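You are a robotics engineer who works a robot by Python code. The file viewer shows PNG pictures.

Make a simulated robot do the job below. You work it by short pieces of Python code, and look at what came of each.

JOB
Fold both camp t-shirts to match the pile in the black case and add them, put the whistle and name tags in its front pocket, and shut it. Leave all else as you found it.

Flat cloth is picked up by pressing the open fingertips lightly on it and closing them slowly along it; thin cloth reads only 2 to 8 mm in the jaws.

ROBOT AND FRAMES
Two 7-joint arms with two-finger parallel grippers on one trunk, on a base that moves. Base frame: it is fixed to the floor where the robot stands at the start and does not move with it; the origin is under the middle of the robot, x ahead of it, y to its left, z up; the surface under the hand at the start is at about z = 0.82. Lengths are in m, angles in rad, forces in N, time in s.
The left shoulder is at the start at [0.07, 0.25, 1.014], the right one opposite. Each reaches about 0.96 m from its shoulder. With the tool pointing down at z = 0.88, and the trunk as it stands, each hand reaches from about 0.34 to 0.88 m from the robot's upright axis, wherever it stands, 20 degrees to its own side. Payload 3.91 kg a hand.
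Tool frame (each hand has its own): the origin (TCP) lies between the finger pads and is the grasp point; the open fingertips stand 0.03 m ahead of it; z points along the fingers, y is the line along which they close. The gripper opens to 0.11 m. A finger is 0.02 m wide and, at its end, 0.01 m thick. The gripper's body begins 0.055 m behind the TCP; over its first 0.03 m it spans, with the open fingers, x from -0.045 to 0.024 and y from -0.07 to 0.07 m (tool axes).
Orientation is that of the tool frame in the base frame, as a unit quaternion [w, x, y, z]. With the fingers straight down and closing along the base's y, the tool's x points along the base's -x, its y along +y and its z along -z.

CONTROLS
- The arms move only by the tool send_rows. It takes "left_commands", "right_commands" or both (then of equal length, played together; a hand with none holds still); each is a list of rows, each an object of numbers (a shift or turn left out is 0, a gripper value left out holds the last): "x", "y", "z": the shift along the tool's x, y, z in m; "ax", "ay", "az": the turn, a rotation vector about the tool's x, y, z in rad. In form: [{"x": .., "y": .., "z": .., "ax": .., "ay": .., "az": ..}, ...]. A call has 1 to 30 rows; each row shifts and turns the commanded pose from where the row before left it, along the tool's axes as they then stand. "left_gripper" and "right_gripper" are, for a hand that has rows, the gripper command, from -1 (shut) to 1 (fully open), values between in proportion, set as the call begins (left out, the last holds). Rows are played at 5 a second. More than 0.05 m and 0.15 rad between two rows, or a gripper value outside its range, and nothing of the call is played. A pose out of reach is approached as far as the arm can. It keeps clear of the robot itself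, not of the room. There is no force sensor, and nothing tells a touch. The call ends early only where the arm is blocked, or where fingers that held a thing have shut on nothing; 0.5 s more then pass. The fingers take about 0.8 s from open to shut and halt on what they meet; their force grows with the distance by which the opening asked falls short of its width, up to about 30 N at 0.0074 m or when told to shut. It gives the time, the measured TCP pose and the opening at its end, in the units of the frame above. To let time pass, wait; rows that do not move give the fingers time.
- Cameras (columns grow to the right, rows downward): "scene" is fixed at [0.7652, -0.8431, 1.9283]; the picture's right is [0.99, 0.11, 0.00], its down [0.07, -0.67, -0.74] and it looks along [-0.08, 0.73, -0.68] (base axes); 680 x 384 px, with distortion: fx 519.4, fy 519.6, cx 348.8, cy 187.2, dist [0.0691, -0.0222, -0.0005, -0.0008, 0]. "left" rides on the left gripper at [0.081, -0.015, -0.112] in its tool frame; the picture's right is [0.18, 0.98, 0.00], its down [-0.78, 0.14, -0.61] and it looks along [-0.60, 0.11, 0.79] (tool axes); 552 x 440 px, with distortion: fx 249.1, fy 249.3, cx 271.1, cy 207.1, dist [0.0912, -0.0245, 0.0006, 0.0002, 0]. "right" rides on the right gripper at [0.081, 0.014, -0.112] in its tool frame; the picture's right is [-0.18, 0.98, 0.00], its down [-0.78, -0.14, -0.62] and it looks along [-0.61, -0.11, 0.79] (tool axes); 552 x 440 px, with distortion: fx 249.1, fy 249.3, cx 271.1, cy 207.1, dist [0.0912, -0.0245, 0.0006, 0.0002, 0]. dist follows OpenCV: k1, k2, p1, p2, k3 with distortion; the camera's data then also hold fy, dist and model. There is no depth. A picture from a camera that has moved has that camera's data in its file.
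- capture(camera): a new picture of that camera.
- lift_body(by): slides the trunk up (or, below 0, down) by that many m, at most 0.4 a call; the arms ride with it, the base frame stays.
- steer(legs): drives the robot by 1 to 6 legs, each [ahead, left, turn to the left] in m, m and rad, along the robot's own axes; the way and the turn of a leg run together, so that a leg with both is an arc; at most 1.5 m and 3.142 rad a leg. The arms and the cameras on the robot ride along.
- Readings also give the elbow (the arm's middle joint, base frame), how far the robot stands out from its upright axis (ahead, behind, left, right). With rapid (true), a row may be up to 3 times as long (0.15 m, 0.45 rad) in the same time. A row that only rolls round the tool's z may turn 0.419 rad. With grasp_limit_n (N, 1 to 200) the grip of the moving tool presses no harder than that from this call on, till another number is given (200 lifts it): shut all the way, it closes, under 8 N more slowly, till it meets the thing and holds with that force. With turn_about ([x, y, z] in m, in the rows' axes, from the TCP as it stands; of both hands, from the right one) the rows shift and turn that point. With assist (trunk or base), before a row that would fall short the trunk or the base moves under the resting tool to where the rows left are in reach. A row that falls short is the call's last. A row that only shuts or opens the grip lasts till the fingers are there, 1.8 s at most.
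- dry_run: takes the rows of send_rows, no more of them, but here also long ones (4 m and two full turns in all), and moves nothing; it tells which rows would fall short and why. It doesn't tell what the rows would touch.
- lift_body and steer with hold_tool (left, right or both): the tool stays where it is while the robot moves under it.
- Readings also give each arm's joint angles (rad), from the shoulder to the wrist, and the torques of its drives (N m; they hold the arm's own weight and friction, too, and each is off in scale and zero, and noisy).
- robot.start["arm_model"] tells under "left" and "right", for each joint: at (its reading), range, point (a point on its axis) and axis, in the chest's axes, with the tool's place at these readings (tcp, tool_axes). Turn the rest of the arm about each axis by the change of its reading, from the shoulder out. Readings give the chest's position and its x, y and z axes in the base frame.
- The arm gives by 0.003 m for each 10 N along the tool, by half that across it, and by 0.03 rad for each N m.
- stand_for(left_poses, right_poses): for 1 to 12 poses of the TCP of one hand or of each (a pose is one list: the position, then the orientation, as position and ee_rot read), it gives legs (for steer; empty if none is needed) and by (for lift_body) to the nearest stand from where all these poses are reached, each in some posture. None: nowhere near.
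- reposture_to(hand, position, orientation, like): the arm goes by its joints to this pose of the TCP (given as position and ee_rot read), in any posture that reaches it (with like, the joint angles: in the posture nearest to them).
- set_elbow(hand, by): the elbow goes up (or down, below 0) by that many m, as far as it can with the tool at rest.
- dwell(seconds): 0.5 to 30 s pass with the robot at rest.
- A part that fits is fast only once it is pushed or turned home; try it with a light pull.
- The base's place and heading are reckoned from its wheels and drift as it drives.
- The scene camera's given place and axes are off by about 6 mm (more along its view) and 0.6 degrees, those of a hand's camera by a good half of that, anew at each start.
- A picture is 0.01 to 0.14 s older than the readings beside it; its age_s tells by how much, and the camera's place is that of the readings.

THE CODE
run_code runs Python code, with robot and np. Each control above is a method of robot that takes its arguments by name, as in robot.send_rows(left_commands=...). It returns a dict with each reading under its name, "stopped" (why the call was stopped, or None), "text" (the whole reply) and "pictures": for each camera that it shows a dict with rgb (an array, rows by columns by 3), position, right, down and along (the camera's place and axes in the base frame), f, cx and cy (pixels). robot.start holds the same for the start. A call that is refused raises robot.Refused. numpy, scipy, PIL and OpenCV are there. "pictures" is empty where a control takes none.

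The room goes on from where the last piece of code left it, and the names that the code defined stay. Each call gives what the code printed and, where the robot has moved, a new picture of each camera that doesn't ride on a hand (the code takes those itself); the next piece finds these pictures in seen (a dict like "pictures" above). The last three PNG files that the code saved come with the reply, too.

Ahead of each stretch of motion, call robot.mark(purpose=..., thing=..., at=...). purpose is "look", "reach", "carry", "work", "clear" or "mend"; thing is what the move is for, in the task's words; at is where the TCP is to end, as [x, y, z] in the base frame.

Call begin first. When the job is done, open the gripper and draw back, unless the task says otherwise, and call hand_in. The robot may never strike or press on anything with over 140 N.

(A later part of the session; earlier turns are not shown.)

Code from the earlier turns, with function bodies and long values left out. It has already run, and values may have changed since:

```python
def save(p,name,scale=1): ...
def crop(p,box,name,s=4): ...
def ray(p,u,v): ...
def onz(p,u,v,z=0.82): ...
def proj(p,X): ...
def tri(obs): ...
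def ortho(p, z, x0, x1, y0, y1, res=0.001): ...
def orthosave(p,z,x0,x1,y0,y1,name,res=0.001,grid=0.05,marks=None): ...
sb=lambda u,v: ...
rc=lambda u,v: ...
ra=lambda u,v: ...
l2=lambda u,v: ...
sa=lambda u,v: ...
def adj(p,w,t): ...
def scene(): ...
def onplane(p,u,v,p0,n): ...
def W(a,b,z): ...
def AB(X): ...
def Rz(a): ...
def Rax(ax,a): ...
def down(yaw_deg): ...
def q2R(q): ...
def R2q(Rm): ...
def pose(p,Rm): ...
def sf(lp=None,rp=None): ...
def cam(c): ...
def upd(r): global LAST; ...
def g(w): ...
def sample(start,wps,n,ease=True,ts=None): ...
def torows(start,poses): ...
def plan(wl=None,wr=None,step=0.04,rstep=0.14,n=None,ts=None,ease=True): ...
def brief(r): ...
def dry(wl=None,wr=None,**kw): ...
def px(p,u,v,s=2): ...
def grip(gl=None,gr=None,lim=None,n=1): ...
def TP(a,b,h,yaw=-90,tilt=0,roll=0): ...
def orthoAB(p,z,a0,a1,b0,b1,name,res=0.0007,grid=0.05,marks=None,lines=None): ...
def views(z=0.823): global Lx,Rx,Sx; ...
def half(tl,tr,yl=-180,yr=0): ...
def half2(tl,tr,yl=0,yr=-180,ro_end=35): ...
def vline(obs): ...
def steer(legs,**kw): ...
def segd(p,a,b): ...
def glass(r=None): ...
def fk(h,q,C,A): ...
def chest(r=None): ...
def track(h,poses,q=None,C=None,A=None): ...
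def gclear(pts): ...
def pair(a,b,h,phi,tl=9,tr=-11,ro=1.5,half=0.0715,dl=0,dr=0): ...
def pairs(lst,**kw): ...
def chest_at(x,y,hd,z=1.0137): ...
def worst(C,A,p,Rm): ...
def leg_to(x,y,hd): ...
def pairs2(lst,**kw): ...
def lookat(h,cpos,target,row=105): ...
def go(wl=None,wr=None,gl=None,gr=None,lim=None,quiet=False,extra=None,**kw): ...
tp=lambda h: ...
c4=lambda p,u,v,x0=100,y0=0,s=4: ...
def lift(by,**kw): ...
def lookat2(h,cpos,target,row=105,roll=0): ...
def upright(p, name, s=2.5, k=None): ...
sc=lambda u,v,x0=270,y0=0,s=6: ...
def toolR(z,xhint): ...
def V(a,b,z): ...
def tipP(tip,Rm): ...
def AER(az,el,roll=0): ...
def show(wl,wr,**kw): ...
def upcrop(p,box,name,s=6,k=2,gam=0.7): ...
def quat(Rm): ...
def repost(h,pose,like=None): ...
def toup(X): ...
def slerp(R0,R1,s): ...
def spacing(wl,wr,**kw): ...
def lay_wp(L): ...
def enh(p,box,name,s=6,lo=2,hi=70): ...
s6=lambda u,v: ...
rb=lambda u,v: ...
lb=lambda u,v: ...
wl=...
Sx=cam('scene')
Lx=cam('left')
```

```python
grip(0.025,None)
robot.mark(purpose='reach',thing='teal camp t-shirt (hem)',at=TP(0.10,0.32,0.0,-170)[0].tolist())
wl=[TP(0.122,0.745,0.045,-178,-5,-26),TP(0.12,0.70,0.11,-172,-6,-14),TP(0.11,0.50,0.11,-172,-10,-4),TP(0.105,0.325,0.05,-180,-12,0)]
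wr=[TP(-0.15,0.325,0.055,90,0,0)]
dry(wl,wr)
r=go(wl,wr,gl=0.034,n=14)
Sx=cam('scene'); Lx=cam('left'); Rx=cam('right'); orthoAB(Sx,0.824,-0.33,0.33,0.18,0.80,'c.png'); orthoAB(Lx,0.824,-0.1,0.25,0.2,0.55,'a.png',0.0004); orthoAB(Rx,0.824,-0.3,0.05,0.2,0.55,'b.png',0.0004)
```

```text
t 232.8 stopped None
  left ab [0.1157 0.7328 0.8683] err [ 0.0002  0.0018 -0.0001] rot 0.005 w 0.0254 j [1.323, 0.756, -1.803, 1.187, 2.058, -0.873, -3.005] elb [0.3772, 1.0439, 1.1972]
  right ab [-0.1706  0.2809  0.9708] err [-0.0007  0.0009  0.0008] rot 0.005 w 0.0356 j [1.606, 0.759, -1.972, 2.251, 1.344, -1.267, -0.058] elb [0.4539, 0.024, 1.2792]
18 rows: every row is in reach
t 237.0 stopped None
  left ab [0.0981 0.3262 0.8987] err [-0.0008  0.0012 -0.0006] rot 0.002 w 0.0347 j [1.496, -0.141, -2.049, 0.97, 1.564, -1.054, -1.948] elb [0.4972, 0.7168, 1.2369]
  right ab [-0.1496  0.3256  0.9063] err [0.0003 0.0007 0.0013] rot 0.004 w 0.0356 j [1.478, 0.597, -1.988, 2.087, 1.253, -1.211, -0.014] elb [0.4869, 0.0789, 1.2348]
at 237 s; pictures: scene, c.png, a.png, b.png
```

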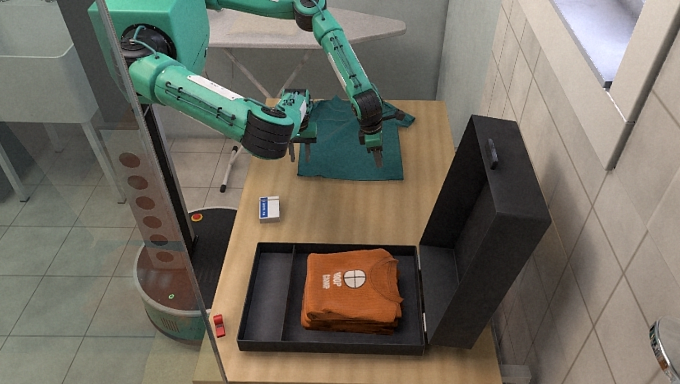

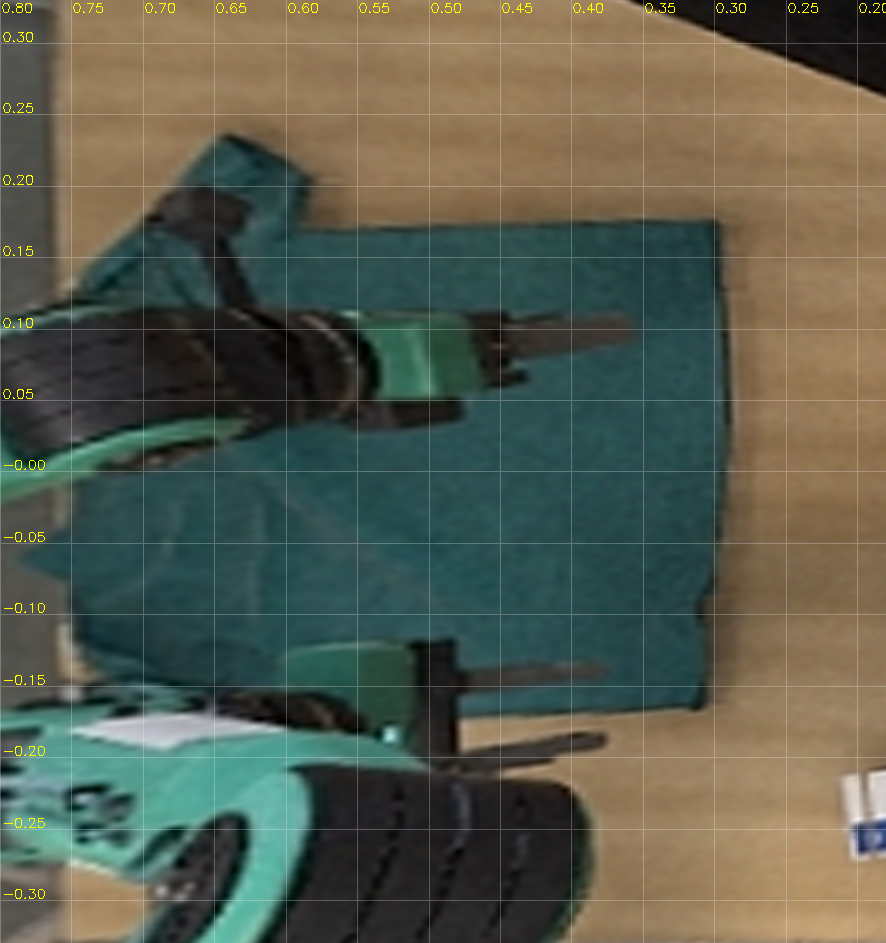

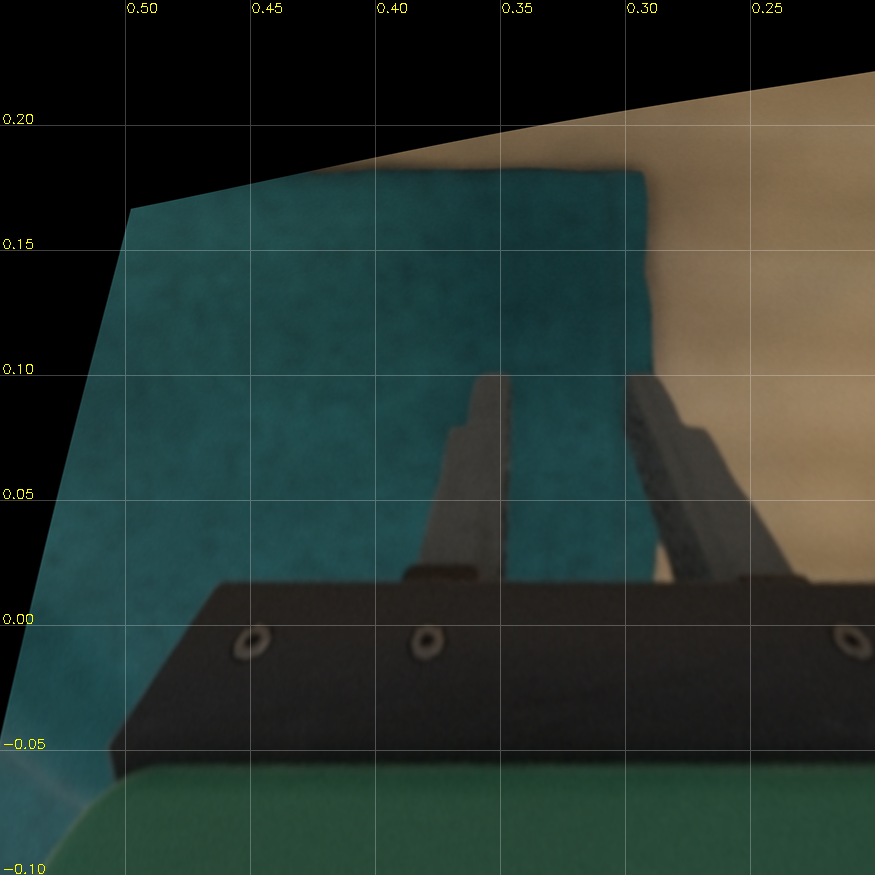

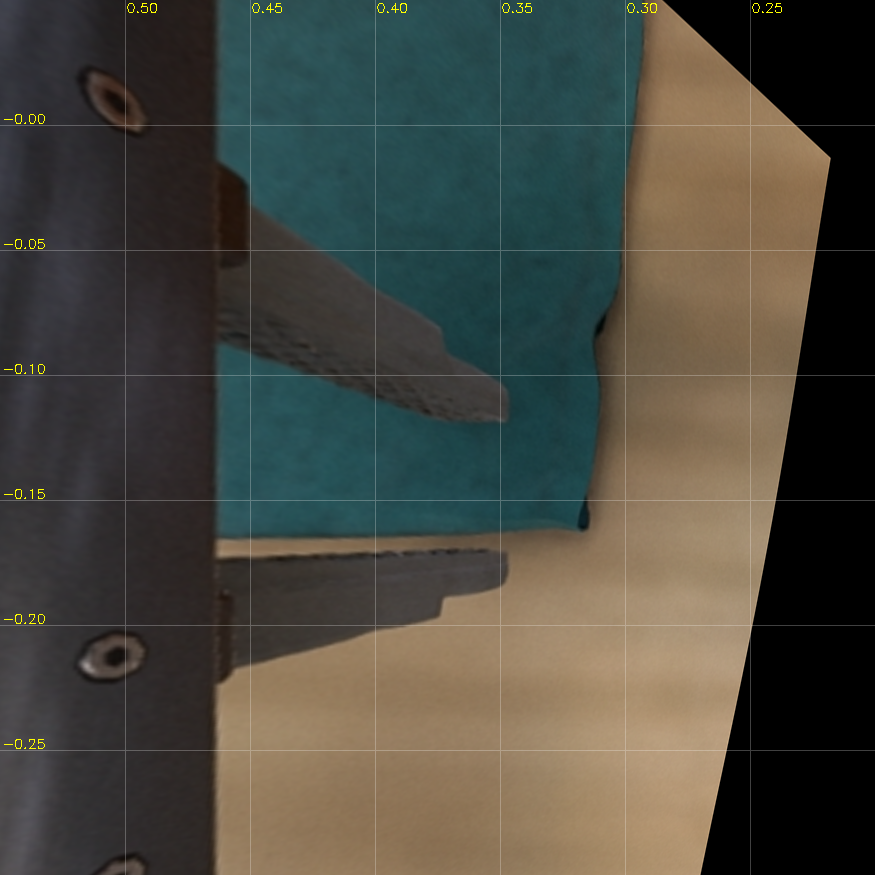

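```python
wl=[TP(0.10,0.311,0.0015,-180,-8,0)]; wr=[TP(-0.139,0.333,0.0005,90,0,0)]
r=go(wl,wr,n=5)
dry([TP(0.10,0.24,0.006,-180,-12,0)],[TP(-0.139,0.245,0.006,90,0,0)])
```

```text
t 238.5 stopped None
  left ab [0.0966 0.3117 0.8542] err [0.0007 0.0007 0.003 ] rot 0.004 w 0.0343 j [1.374, -0.222, -2.021, 0.759, 1.595, -1.079, -2.079] elb [0.4841, 0.684, 1.1918]
  right ab [-0.1398  0.3331  0.8524] err [-0.0008  0.      0.0019] rot 0.003 w 0.0356 j [1.393, 0.545, -2.026, 1.97, 1.183, -1.145, -0.031] elb [0.491, 0.0969, 1.205]
3 rows: left hand would fall short: row 3 (row 3: joint 2 at its end (1 is at the shoulder); short by 0.009 m and 0.0 rad; the last pose is in reach with the trunk moved by -0.05 m; with assist the robot looks for a place from which the rows are in reach)
at 238 s; pictures: scene
```

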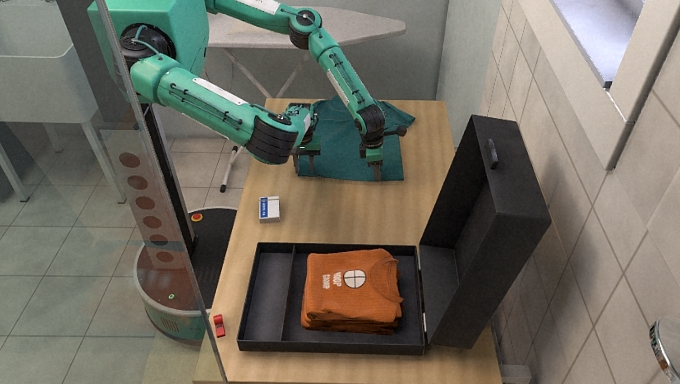

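```python
grip(0,0,lim=7)
wl=[TP(0.10,0.295,0.008,-180,-12,-2),TP(0.10,0.238,0.008,-180,-20,-8)]; wr=[TP(-0.139,0.315,0.007,90,0,0),TP(-0.141,0.247,0.007,90,0,0)]
dry(wl,wr)
robot.mark(purpose='work',thing='teal camp t-shirt (draw it flat by the hem)',at=wl[-1][0].tolist())
r=go(wl,wr,gl=0,gr=0,lim=25,n=7)
Sx=cam('scene'); crop(Sx,(240,70,460,220),'c.png',6); Lx=cam('left'); Rx=cam('right'); save(Lx,'a.png',2); save(Rx,'b.png',2)
```

```text
t 240.9 stopped None
  left ab [0.0964 0.3108 0.8543] err [ 0.0006 -0.0002  0.0031] rot 0.006 w 0.003 j [1.372, -0.22, -2.012, 0.757, 1.597, -1.08, -2.086] elb [0.4838, 0.6849, 1.191]
  right ab [-0.1397  0.3334  0.8524] err [-0.0007  0.0003  0.0019] rot 0.005 w 0.0033 j [1.391, 0.545, -2.025, 1.97, 1.183, -1.145, -0.031] elb [0.4911, 0.0968, 1.2041]
3 rows: every row is in reach
t 243.4 stopped None
  left ab [0.0897 0.2429 0.856 ] err [-0.0001  0.001   0.0001] rot 0.003 w 0.0023 j [1.36, -0.281, -2.035, 0.817, 1.361, -0.888, -1.806] elb [0.478, 0.6619, 1.1891]
  right ab [-0.1409  0.2472  0.8581] err [0.     0.0002 0.0011] rot 0.004 w 0.0033 j [1.438, 0.757, -2.08, 2.042, 1.173, -1.098, -0.169] elb [0.4501, 0.0239, 1.2268]
at 243 s; pictures: scene, c.png, a.png, b.png
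```

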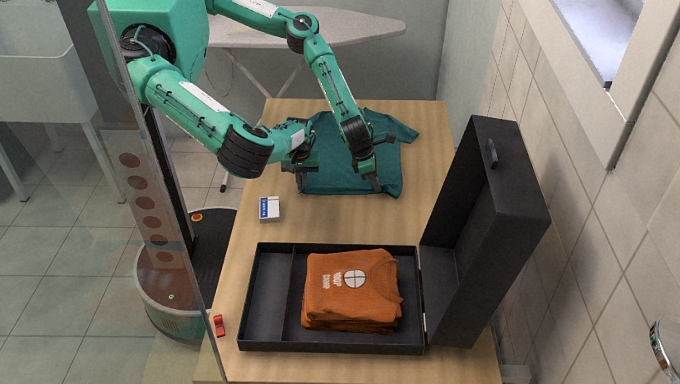

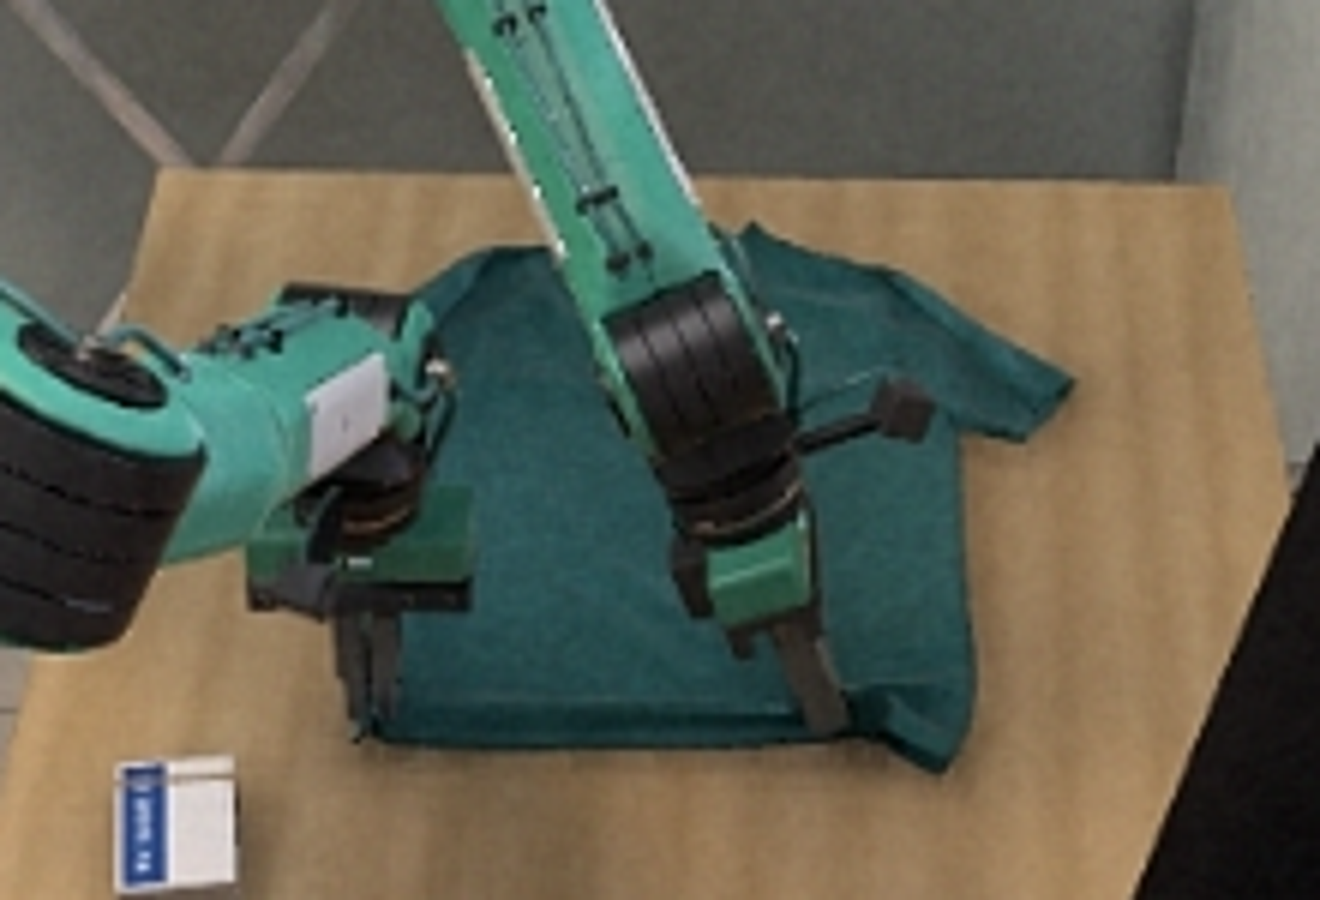

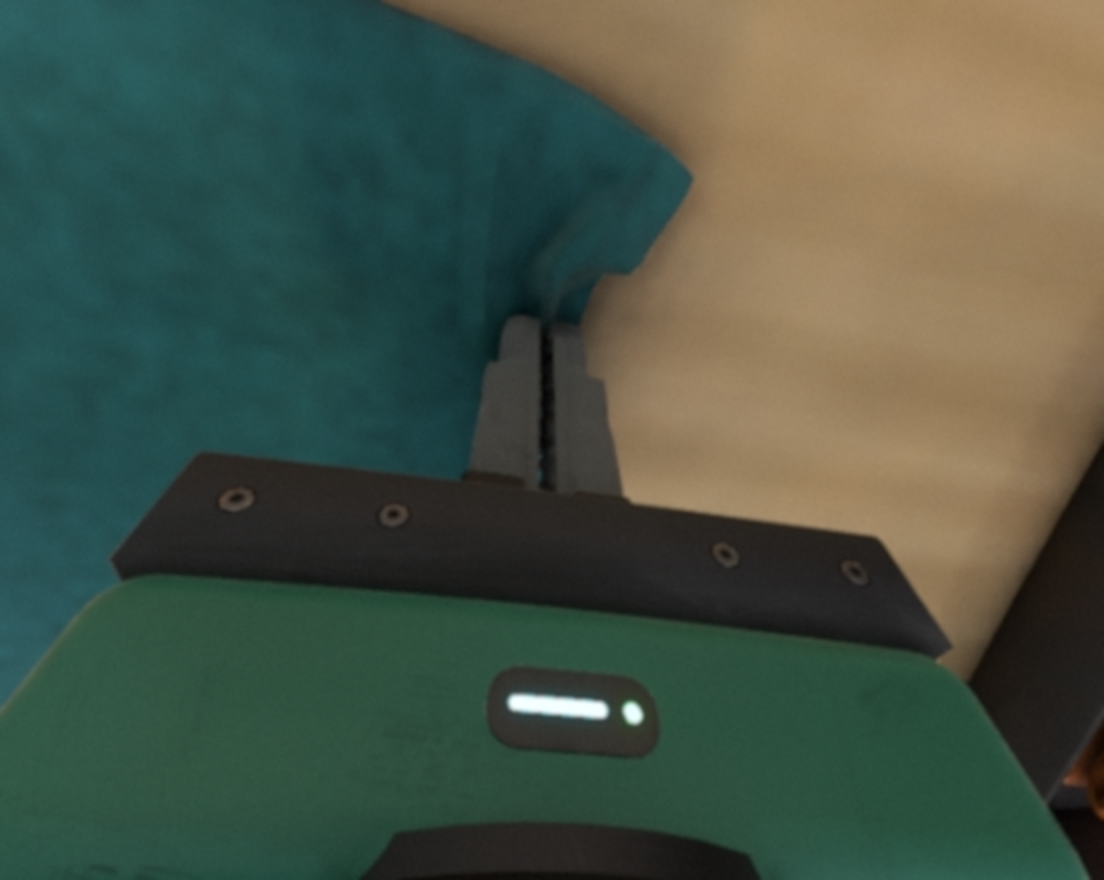

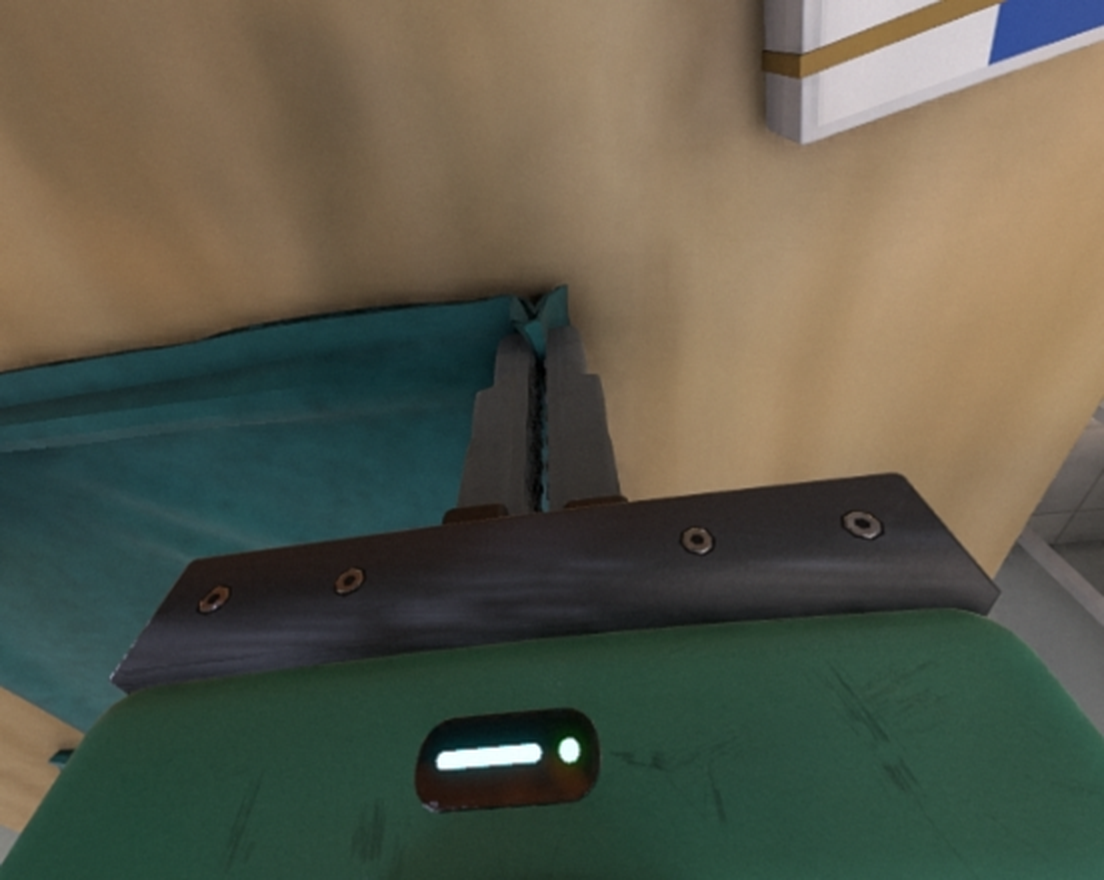

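```python
grip(0.03,None)
wl=[TP(0.098,0.232,0.05,-178,-20,-8),TP(0.03,0.36,0.13,-150,-10,-3),TP(-0.19,0.56,0.10,-95,0,0)]
dry(wl,None)
robot.mark(purpose='reach',thing='teal camp t-shirt (near sleeve)',at=TP(-0.22,0.57,0.0,-90)[0].tolist())
r=go(wl,None,gl=0.036,n=14)
Sx=cam('scene'); Lx=cam('left'); orthoAB(Sx,0.824,-0.33,0.33,0.18,0.80,'c.png'); save(Lx,'a.png',2); orthoAB(Lx,0.826,-0.32,0.1,0.42,0.76,'b.png',0.0004)
```

```text
t 243.9 stopped None
  left ab [0.0899 0.2424 0.8572] err [0.0001 0.0005 0.0013] rot 0.003 w 0.0304 j [1.361, -0.283, -2.033, 0.813, 1.365, -0.89, -1.81] elb [0.4781, 0.6609, 1.1892]
  right ab [-0.1412  0.2471  0.8581] err [-0.0003  0.0001  0.0011] rot 0.004 w 0.0033 j [1.436, 0.757, -2.08, 2.042, 1.173, -1.098, -0.171] elb [0.4501, 0.0239, 1.2268]
18 rows: every row is in reach
t 248.1 stopped None
  left ab [-0.1899  0.5628  0.9499] err [-0.0001  0.0028 -0.0001] rot 0.003 w 0.0363 j [1.63, 0.593, -2.073, 2.253, 1.295, -1.178, 0.058] elb [0.4269, 0.9959, 1.2882]
  right ab [-0.1411  0.2472  0.8579] err [-0.0002  0.0002  0.0009] rot 0.004 w 0.0033 j [1.429, 0.763, -2.072, 2.04, 1.171, -1.101, -0.176] elb [0.4489, 0.0229, 1.225]
at 248 s; pictures: scene, c.png, a.png, b.png
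```

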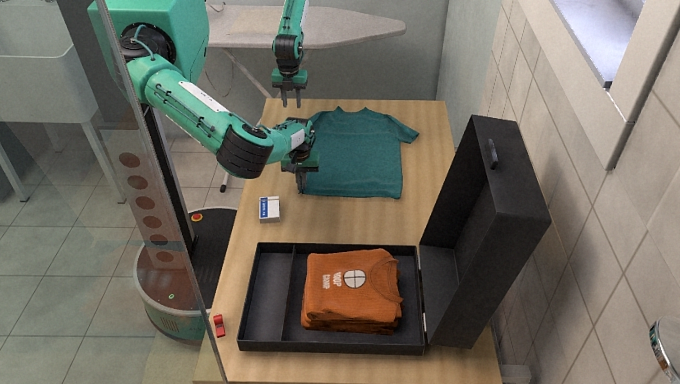

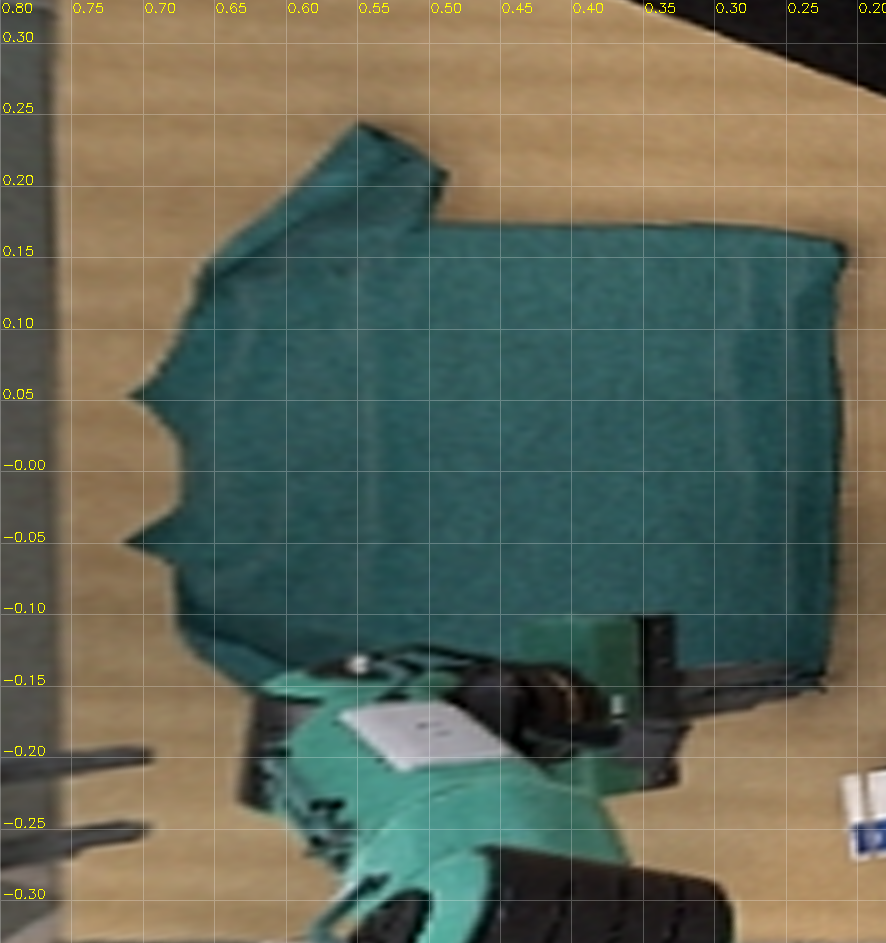

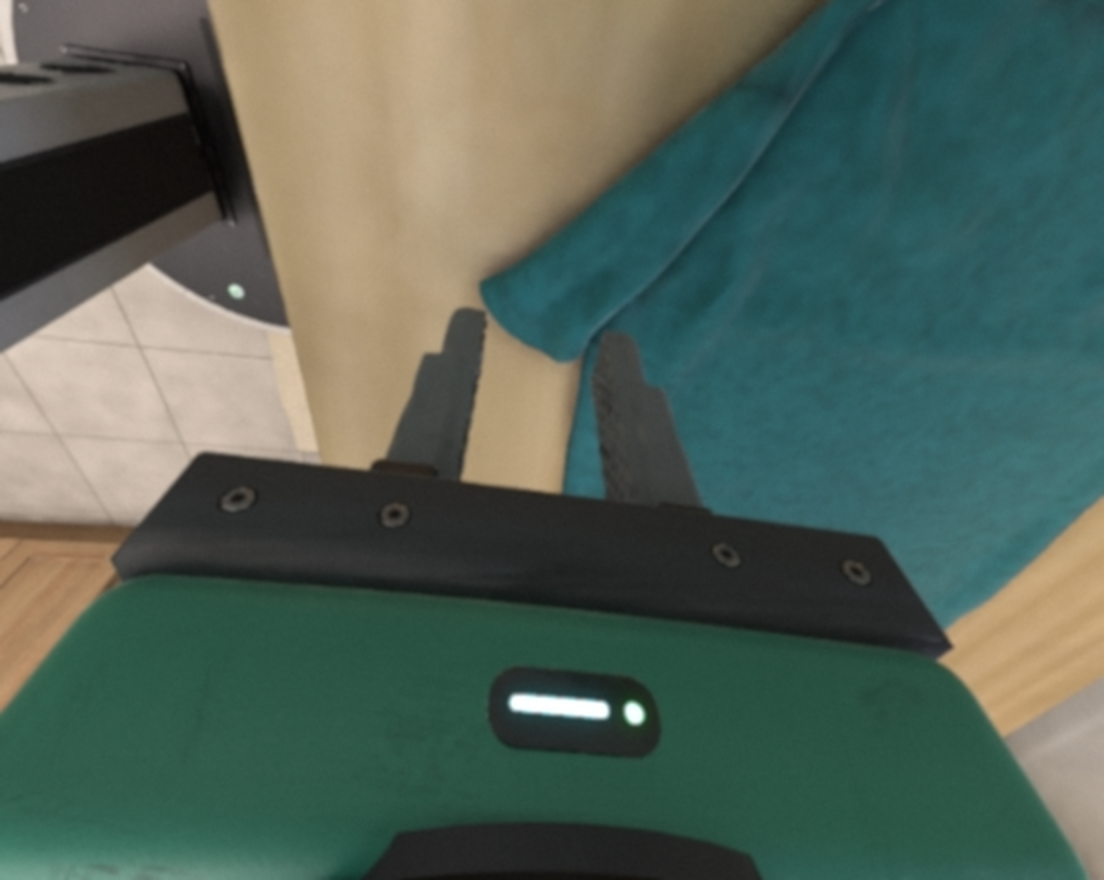

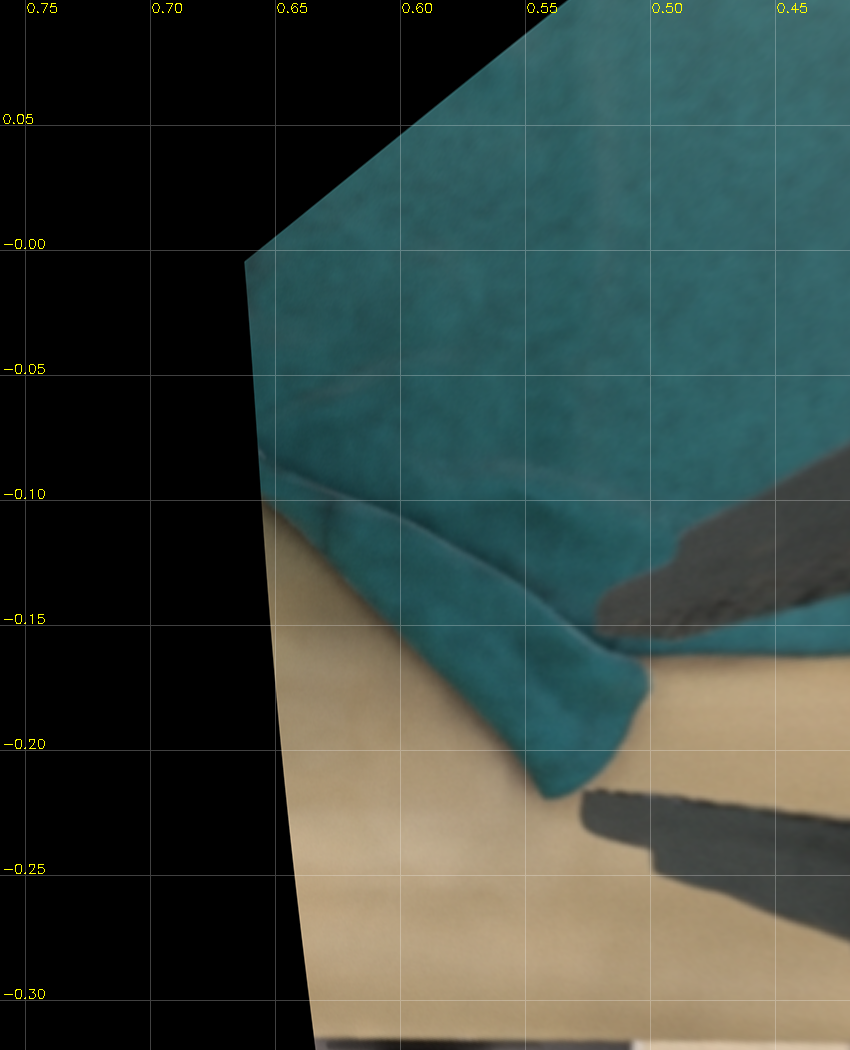

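```python
r=go([TP(-0.172,0.532,0.04,-114,0,0),TP(-0.168,0.527,0.007,-119,0,0)],None,gl=0.04,n=6)
r=robot.send_rows(left_commands=[{}],left_gripper=-1,grasp_limit_n=7); upd(r); brief(r)
robot.mark(purpose='work',thing='teal camp t-shirt (open the near sleeve)',at=TP(-0.232,0.595,0.04,-105)[0].tolist())
wl=[TP(-0.177,0.538,0.04,-118,0,0),TP(-0.203,0.566,0.058,-112,-5,-3),TP(-0.228,0.592,0.042,-105,-12,-6)]
r=go(wl,None,gl=0,lim=25,n=8)
Sx=cam('scene'); Lx=cam('left'); crop(Sx,(240,70,460,220),'c.png',6); save(Lx,'a.png',2)
```

```text
t 249.8 stopped None
  left ab [-0.1682  0.5288  0.8565] err [-0.0004  0.0018 -0.0005] rot 0.006 w 0.0403 j [1.504, 0.429, -2.173, 2.033, 1.19, -1.049, -0.346] elb [0.459, 0.9402, 1.2399]
  right ab [-0.1413  0.2472  0.8581] err [-0.0004  0.0001  0.0011] rot 0.004 w 0.0033 j [1.433, 0.764, -2.072, 2.044, 1.173, -1.103, -0.176] elb [0.4493, 0.0219, 1.2241]
t 253.1 stopped None
  left ab [-0.1678  0.5292  0.8563] err [ 0.      0.0022 -0.0007] rot 0.004 w 0.004 j [1.503, 0.431, -2.171, 2.032, 1.189, -1.051, -0.34] elb [0.4579, 0.9409, 1.239]
  right ab [-0.1413  0.2474  0.8581] err [-0.0004  0.0003  0.0011] rot 0.004 w 0.0033 j [1.433, 0.763, -2.072, 2.044, 1.173, -1.103, -0.176] elb [0.4493, 0.0219, 1.2241]
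t 255.0 stopped None
  left ab [-0.2345  0.5968  0.8898] err [-0.0004  0.0017 -0.0014] rot 0.004 w 0.003 j [1.456, 0.717, -2.218, 2.402, 0.684, -1.154, 0.129] elb [0.3919, 1.0352, 1.2279]
  right ab [-0.1414  0.2478  0.8583] err [-0.0005  0.0007  0.0013] rot 0.004 w 0.0033 j [1.433, 0.763, -2.072, 2.042, 1.175, -1.103, -0.176] elb [0.4493, 0.0219, 1.2241]
at 255 s; pictures: scene, c.png, a.png
```

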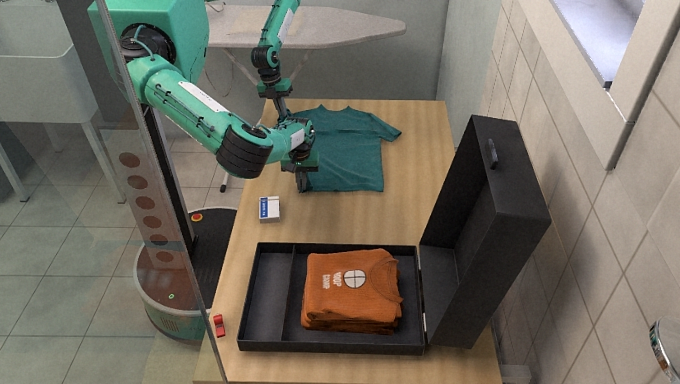

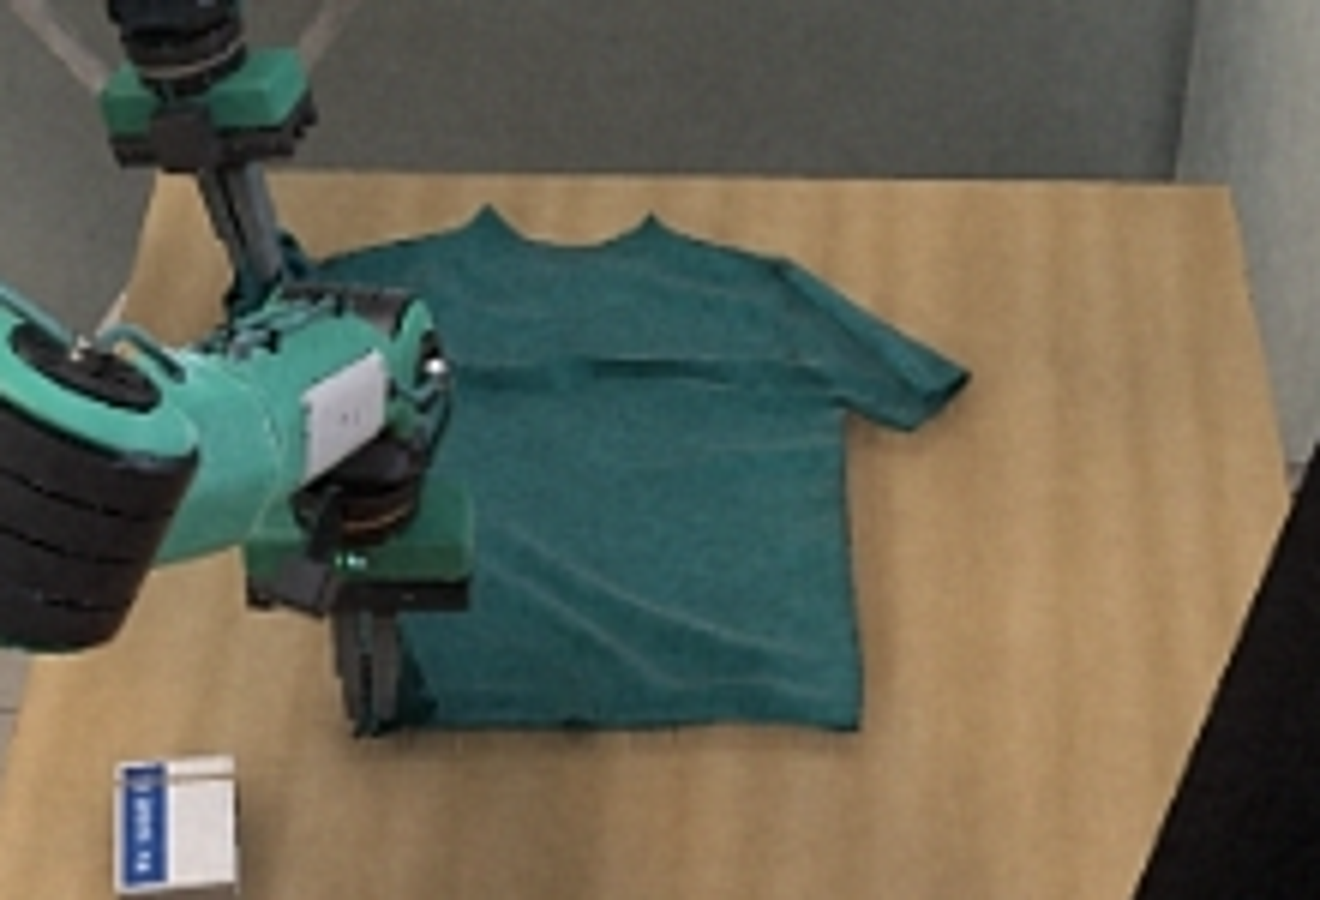

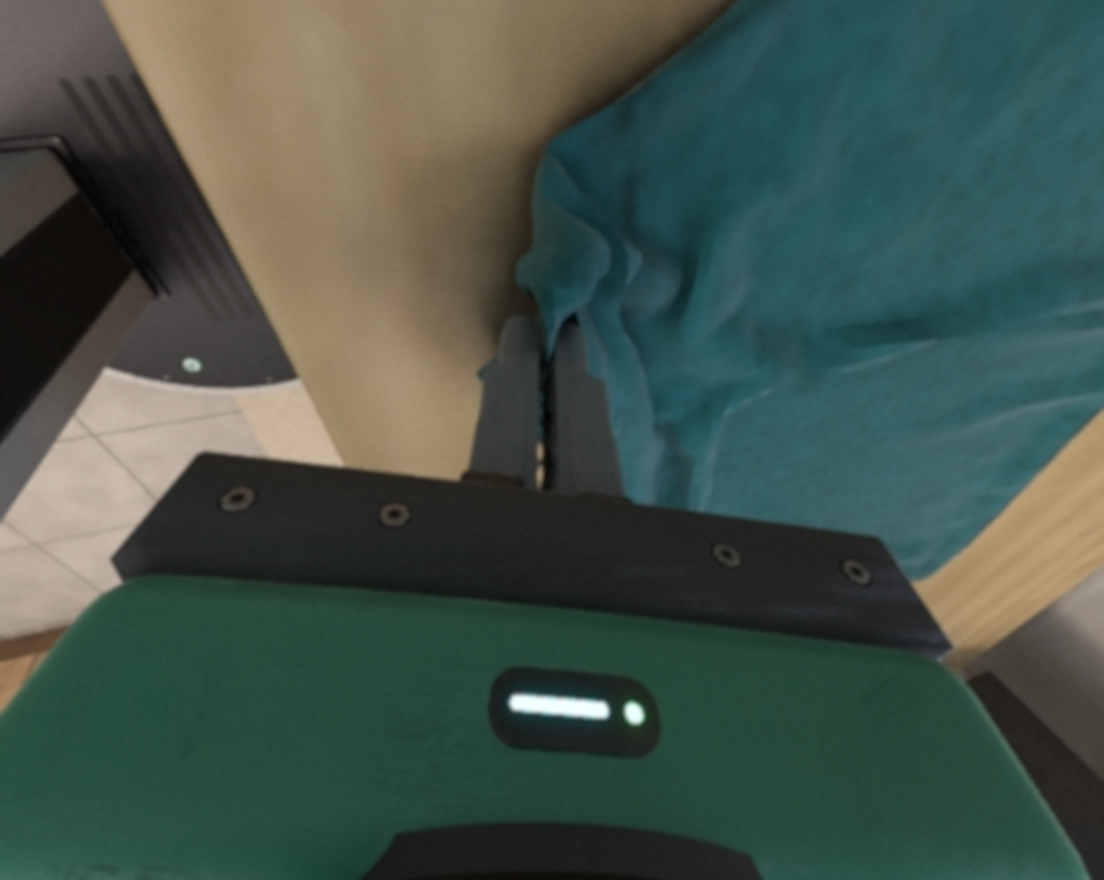

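```python
robot.mark(purpose='mend',thing='teal camp t-shirt (flatten the hem, regrip the near sleeve)',at=TP(-0.228,0.585,0.085,-100)[0].tolist())
r=go([TP(-0.228,0.585,0.026,-108,-10,-4)],[TP(-0.197,0.252,0.008,90,0,0)],n=5)
grip(0.035,None)
r=go([TP(-0.225,0.585,0.085,-100,0,0)],None,n=4)
Sx=cam('scene'); Lx=cam('left'); orthoAB(Sx,0.824,-0.33,0.33,0.18,0.80,'c.png'); enh(Lx,(120,0,440,250),'a.png',4); orthoAB(Lx,0.83,-0.34,0.0,0.45,0.72,'b.png',0.0003)
```

```text
t 256.5 stopped None
  left ab [-0.2333  0.5888  0.8736] err [-0.0002  0.0017 -0.0019] rot 0.003 w 0.003 j [1.443, 0.656, -2.225, 2.349, 0.731, -1.148, 0.082] elb [0.4068, 1.0169, 1.2221]
  right ab [-0.1969  0.2525  0.8587] err [0.0001 0.0005 0.0007] rot 0.004 w 0.0033 j [1.405, 0.785, -2.105, 2.183, 1.059, -1.133, -0.031] elb [0.4409, 0.015, 1.217]
t 257.0 stopped None
  left ab [-0.2329  0.5891  0.8745] err [ 0.0002  0.002  -0.001 ] rot 0.004 w 0.035 j [1.445, 0.658, -2.225, 2.349, 0.737, -1.148, 0.08] elb [0.4069, 1.018, 1.223]
  right ab [-0.1972  0.2526  0.859 ] err [-0.0002  0.0005  0.001 ] rot 0.004 w 0.0033 j [1.405, 0.787, -2.105, 2.185, 1.059, -1.133, -0.031] elb [0.4409, 0.0142, 1.2171]
t 258.3 stopped None
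  left ab [-0.2249  0.5874  0.9337] err [-0.0001  0.0024 -0.0013] rot 0.004 w 0.035 j [1.595, 0.653, -2.131, 2.342, 1.182, -1.173, 0.024] elb [0.4129, 1.016, 1.2752]
  right ab [-0.1973  0.2526  0.8589] err [-0.0003  0.0005  0.0009] rot 0.004 w 0.0033 j [1.403, 0.785, -2.107, 2.182, 1.056, -1.131, -0.031] elb [0.4411, 0.015, 1.2178]
at 258 s; pictures: scene, c.png, a.png, b.png
```

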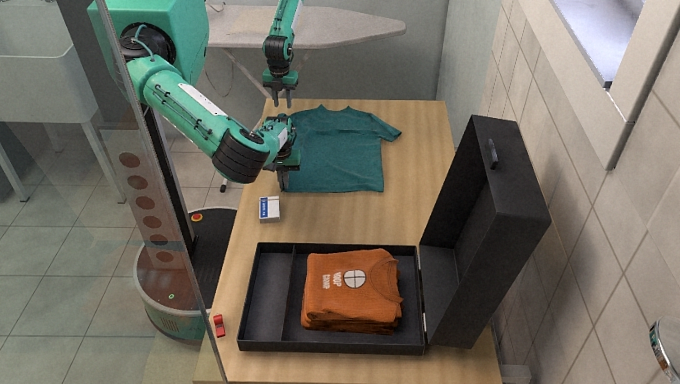

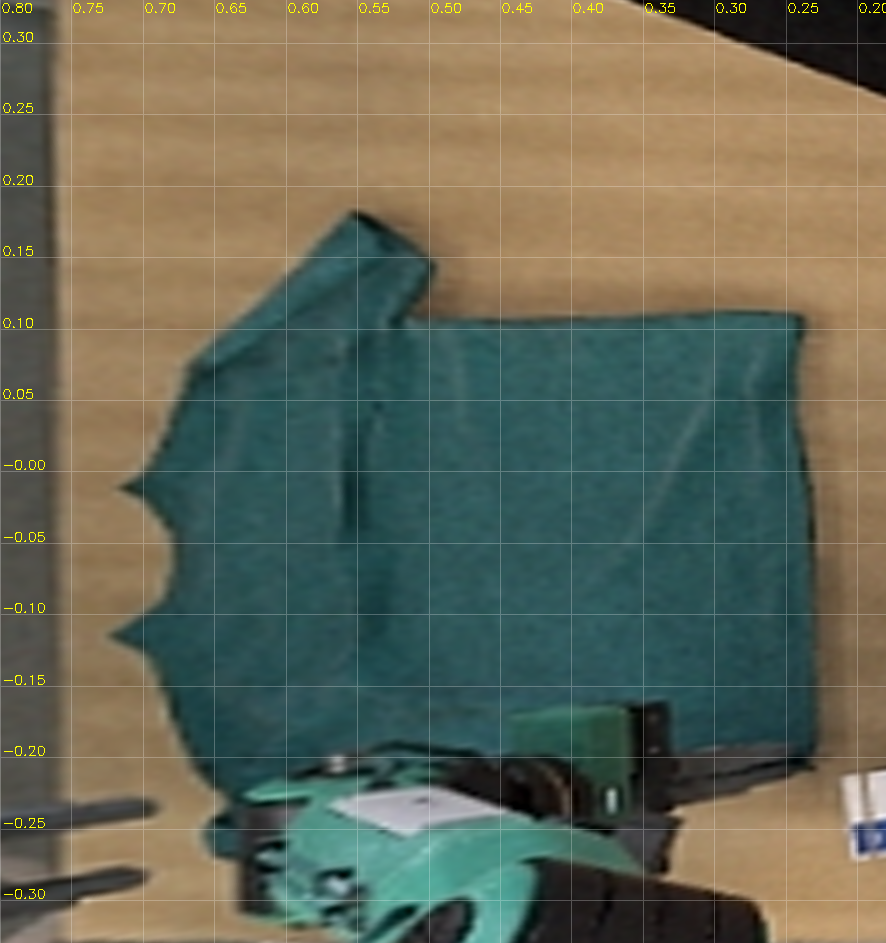

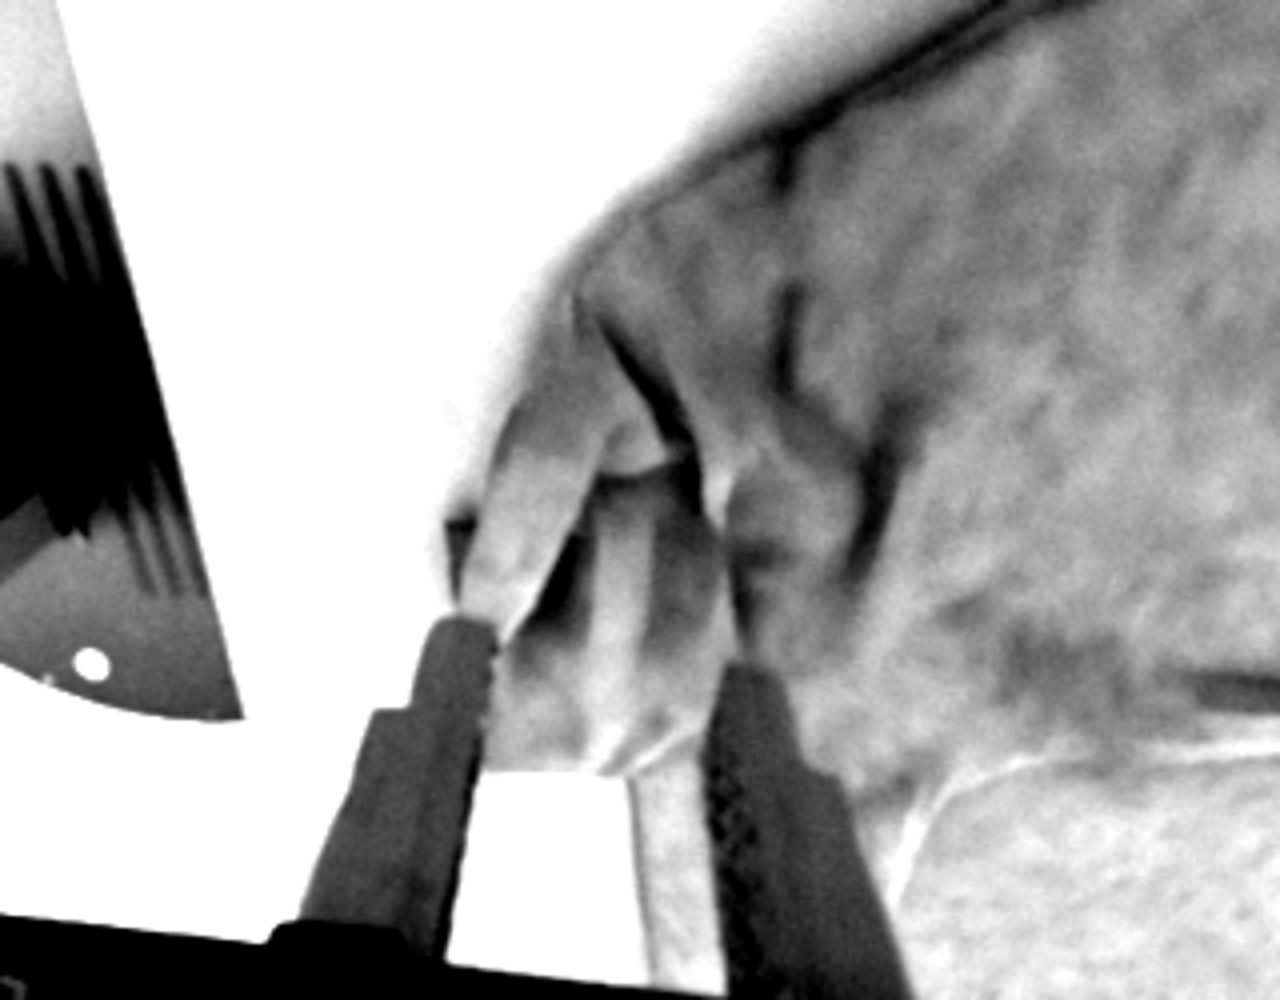

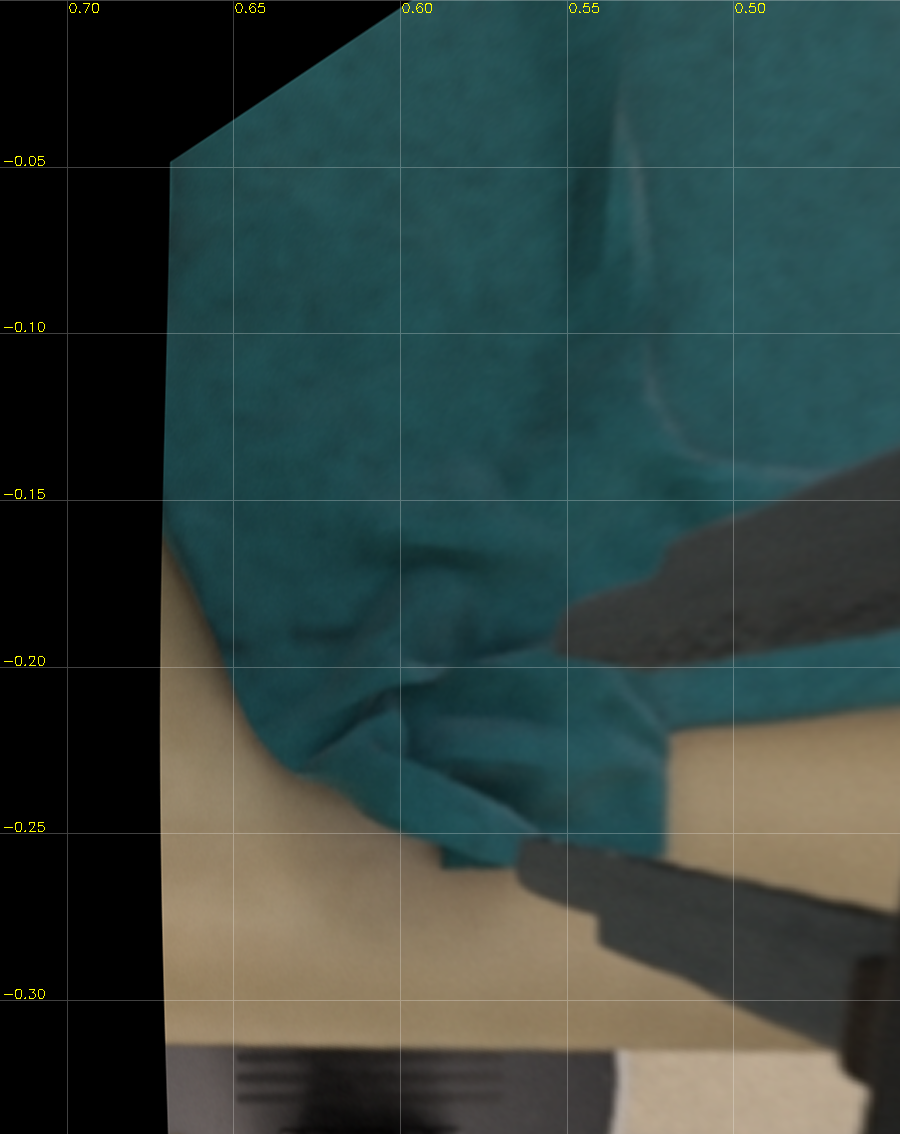

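```python
L0=Lx
robot.mark(purpose='reach',thing='teal camp t-shirt (near sleeve, cuff corner)',at=TP(-0.255,0.565,0.02,-100)[0].tolist())
r=go([TP(-0.262,0.555,0.07,-100,6,0)],None,gl=0.04,n=4)
Lx=cam('left'); enh(L0,(180,40,380,240),'a.png',5); enh(Lx,(180,20,380,220),'b.png',5); crop(Lx,(180,20,380,220),'c.png',5)
```

```text
t 259.4 stopped None
  left ab [-0.259   0.5568  0.9187] err [-0.0003  0.0018 -0.0011] rot 0.007 w 0.0403 j [1.524, 0.555, -2.107, 2.323, 1.236, -1.175, 0.087] elb [0.435, 0.9841, 1.2501]
  right ab [-0.1972  0.2524  0.859 ] err [-0.0002  0.0003  0.001 ] rot 0.004 w 0.0033 j [1.403, 0.785, -2.107, 2.182, 1.056, -1.131, -0.031] elb [0.4411, 0.015, 1.2178]
at 259 s; pictures: scene, a.png, b.png, c.png
```

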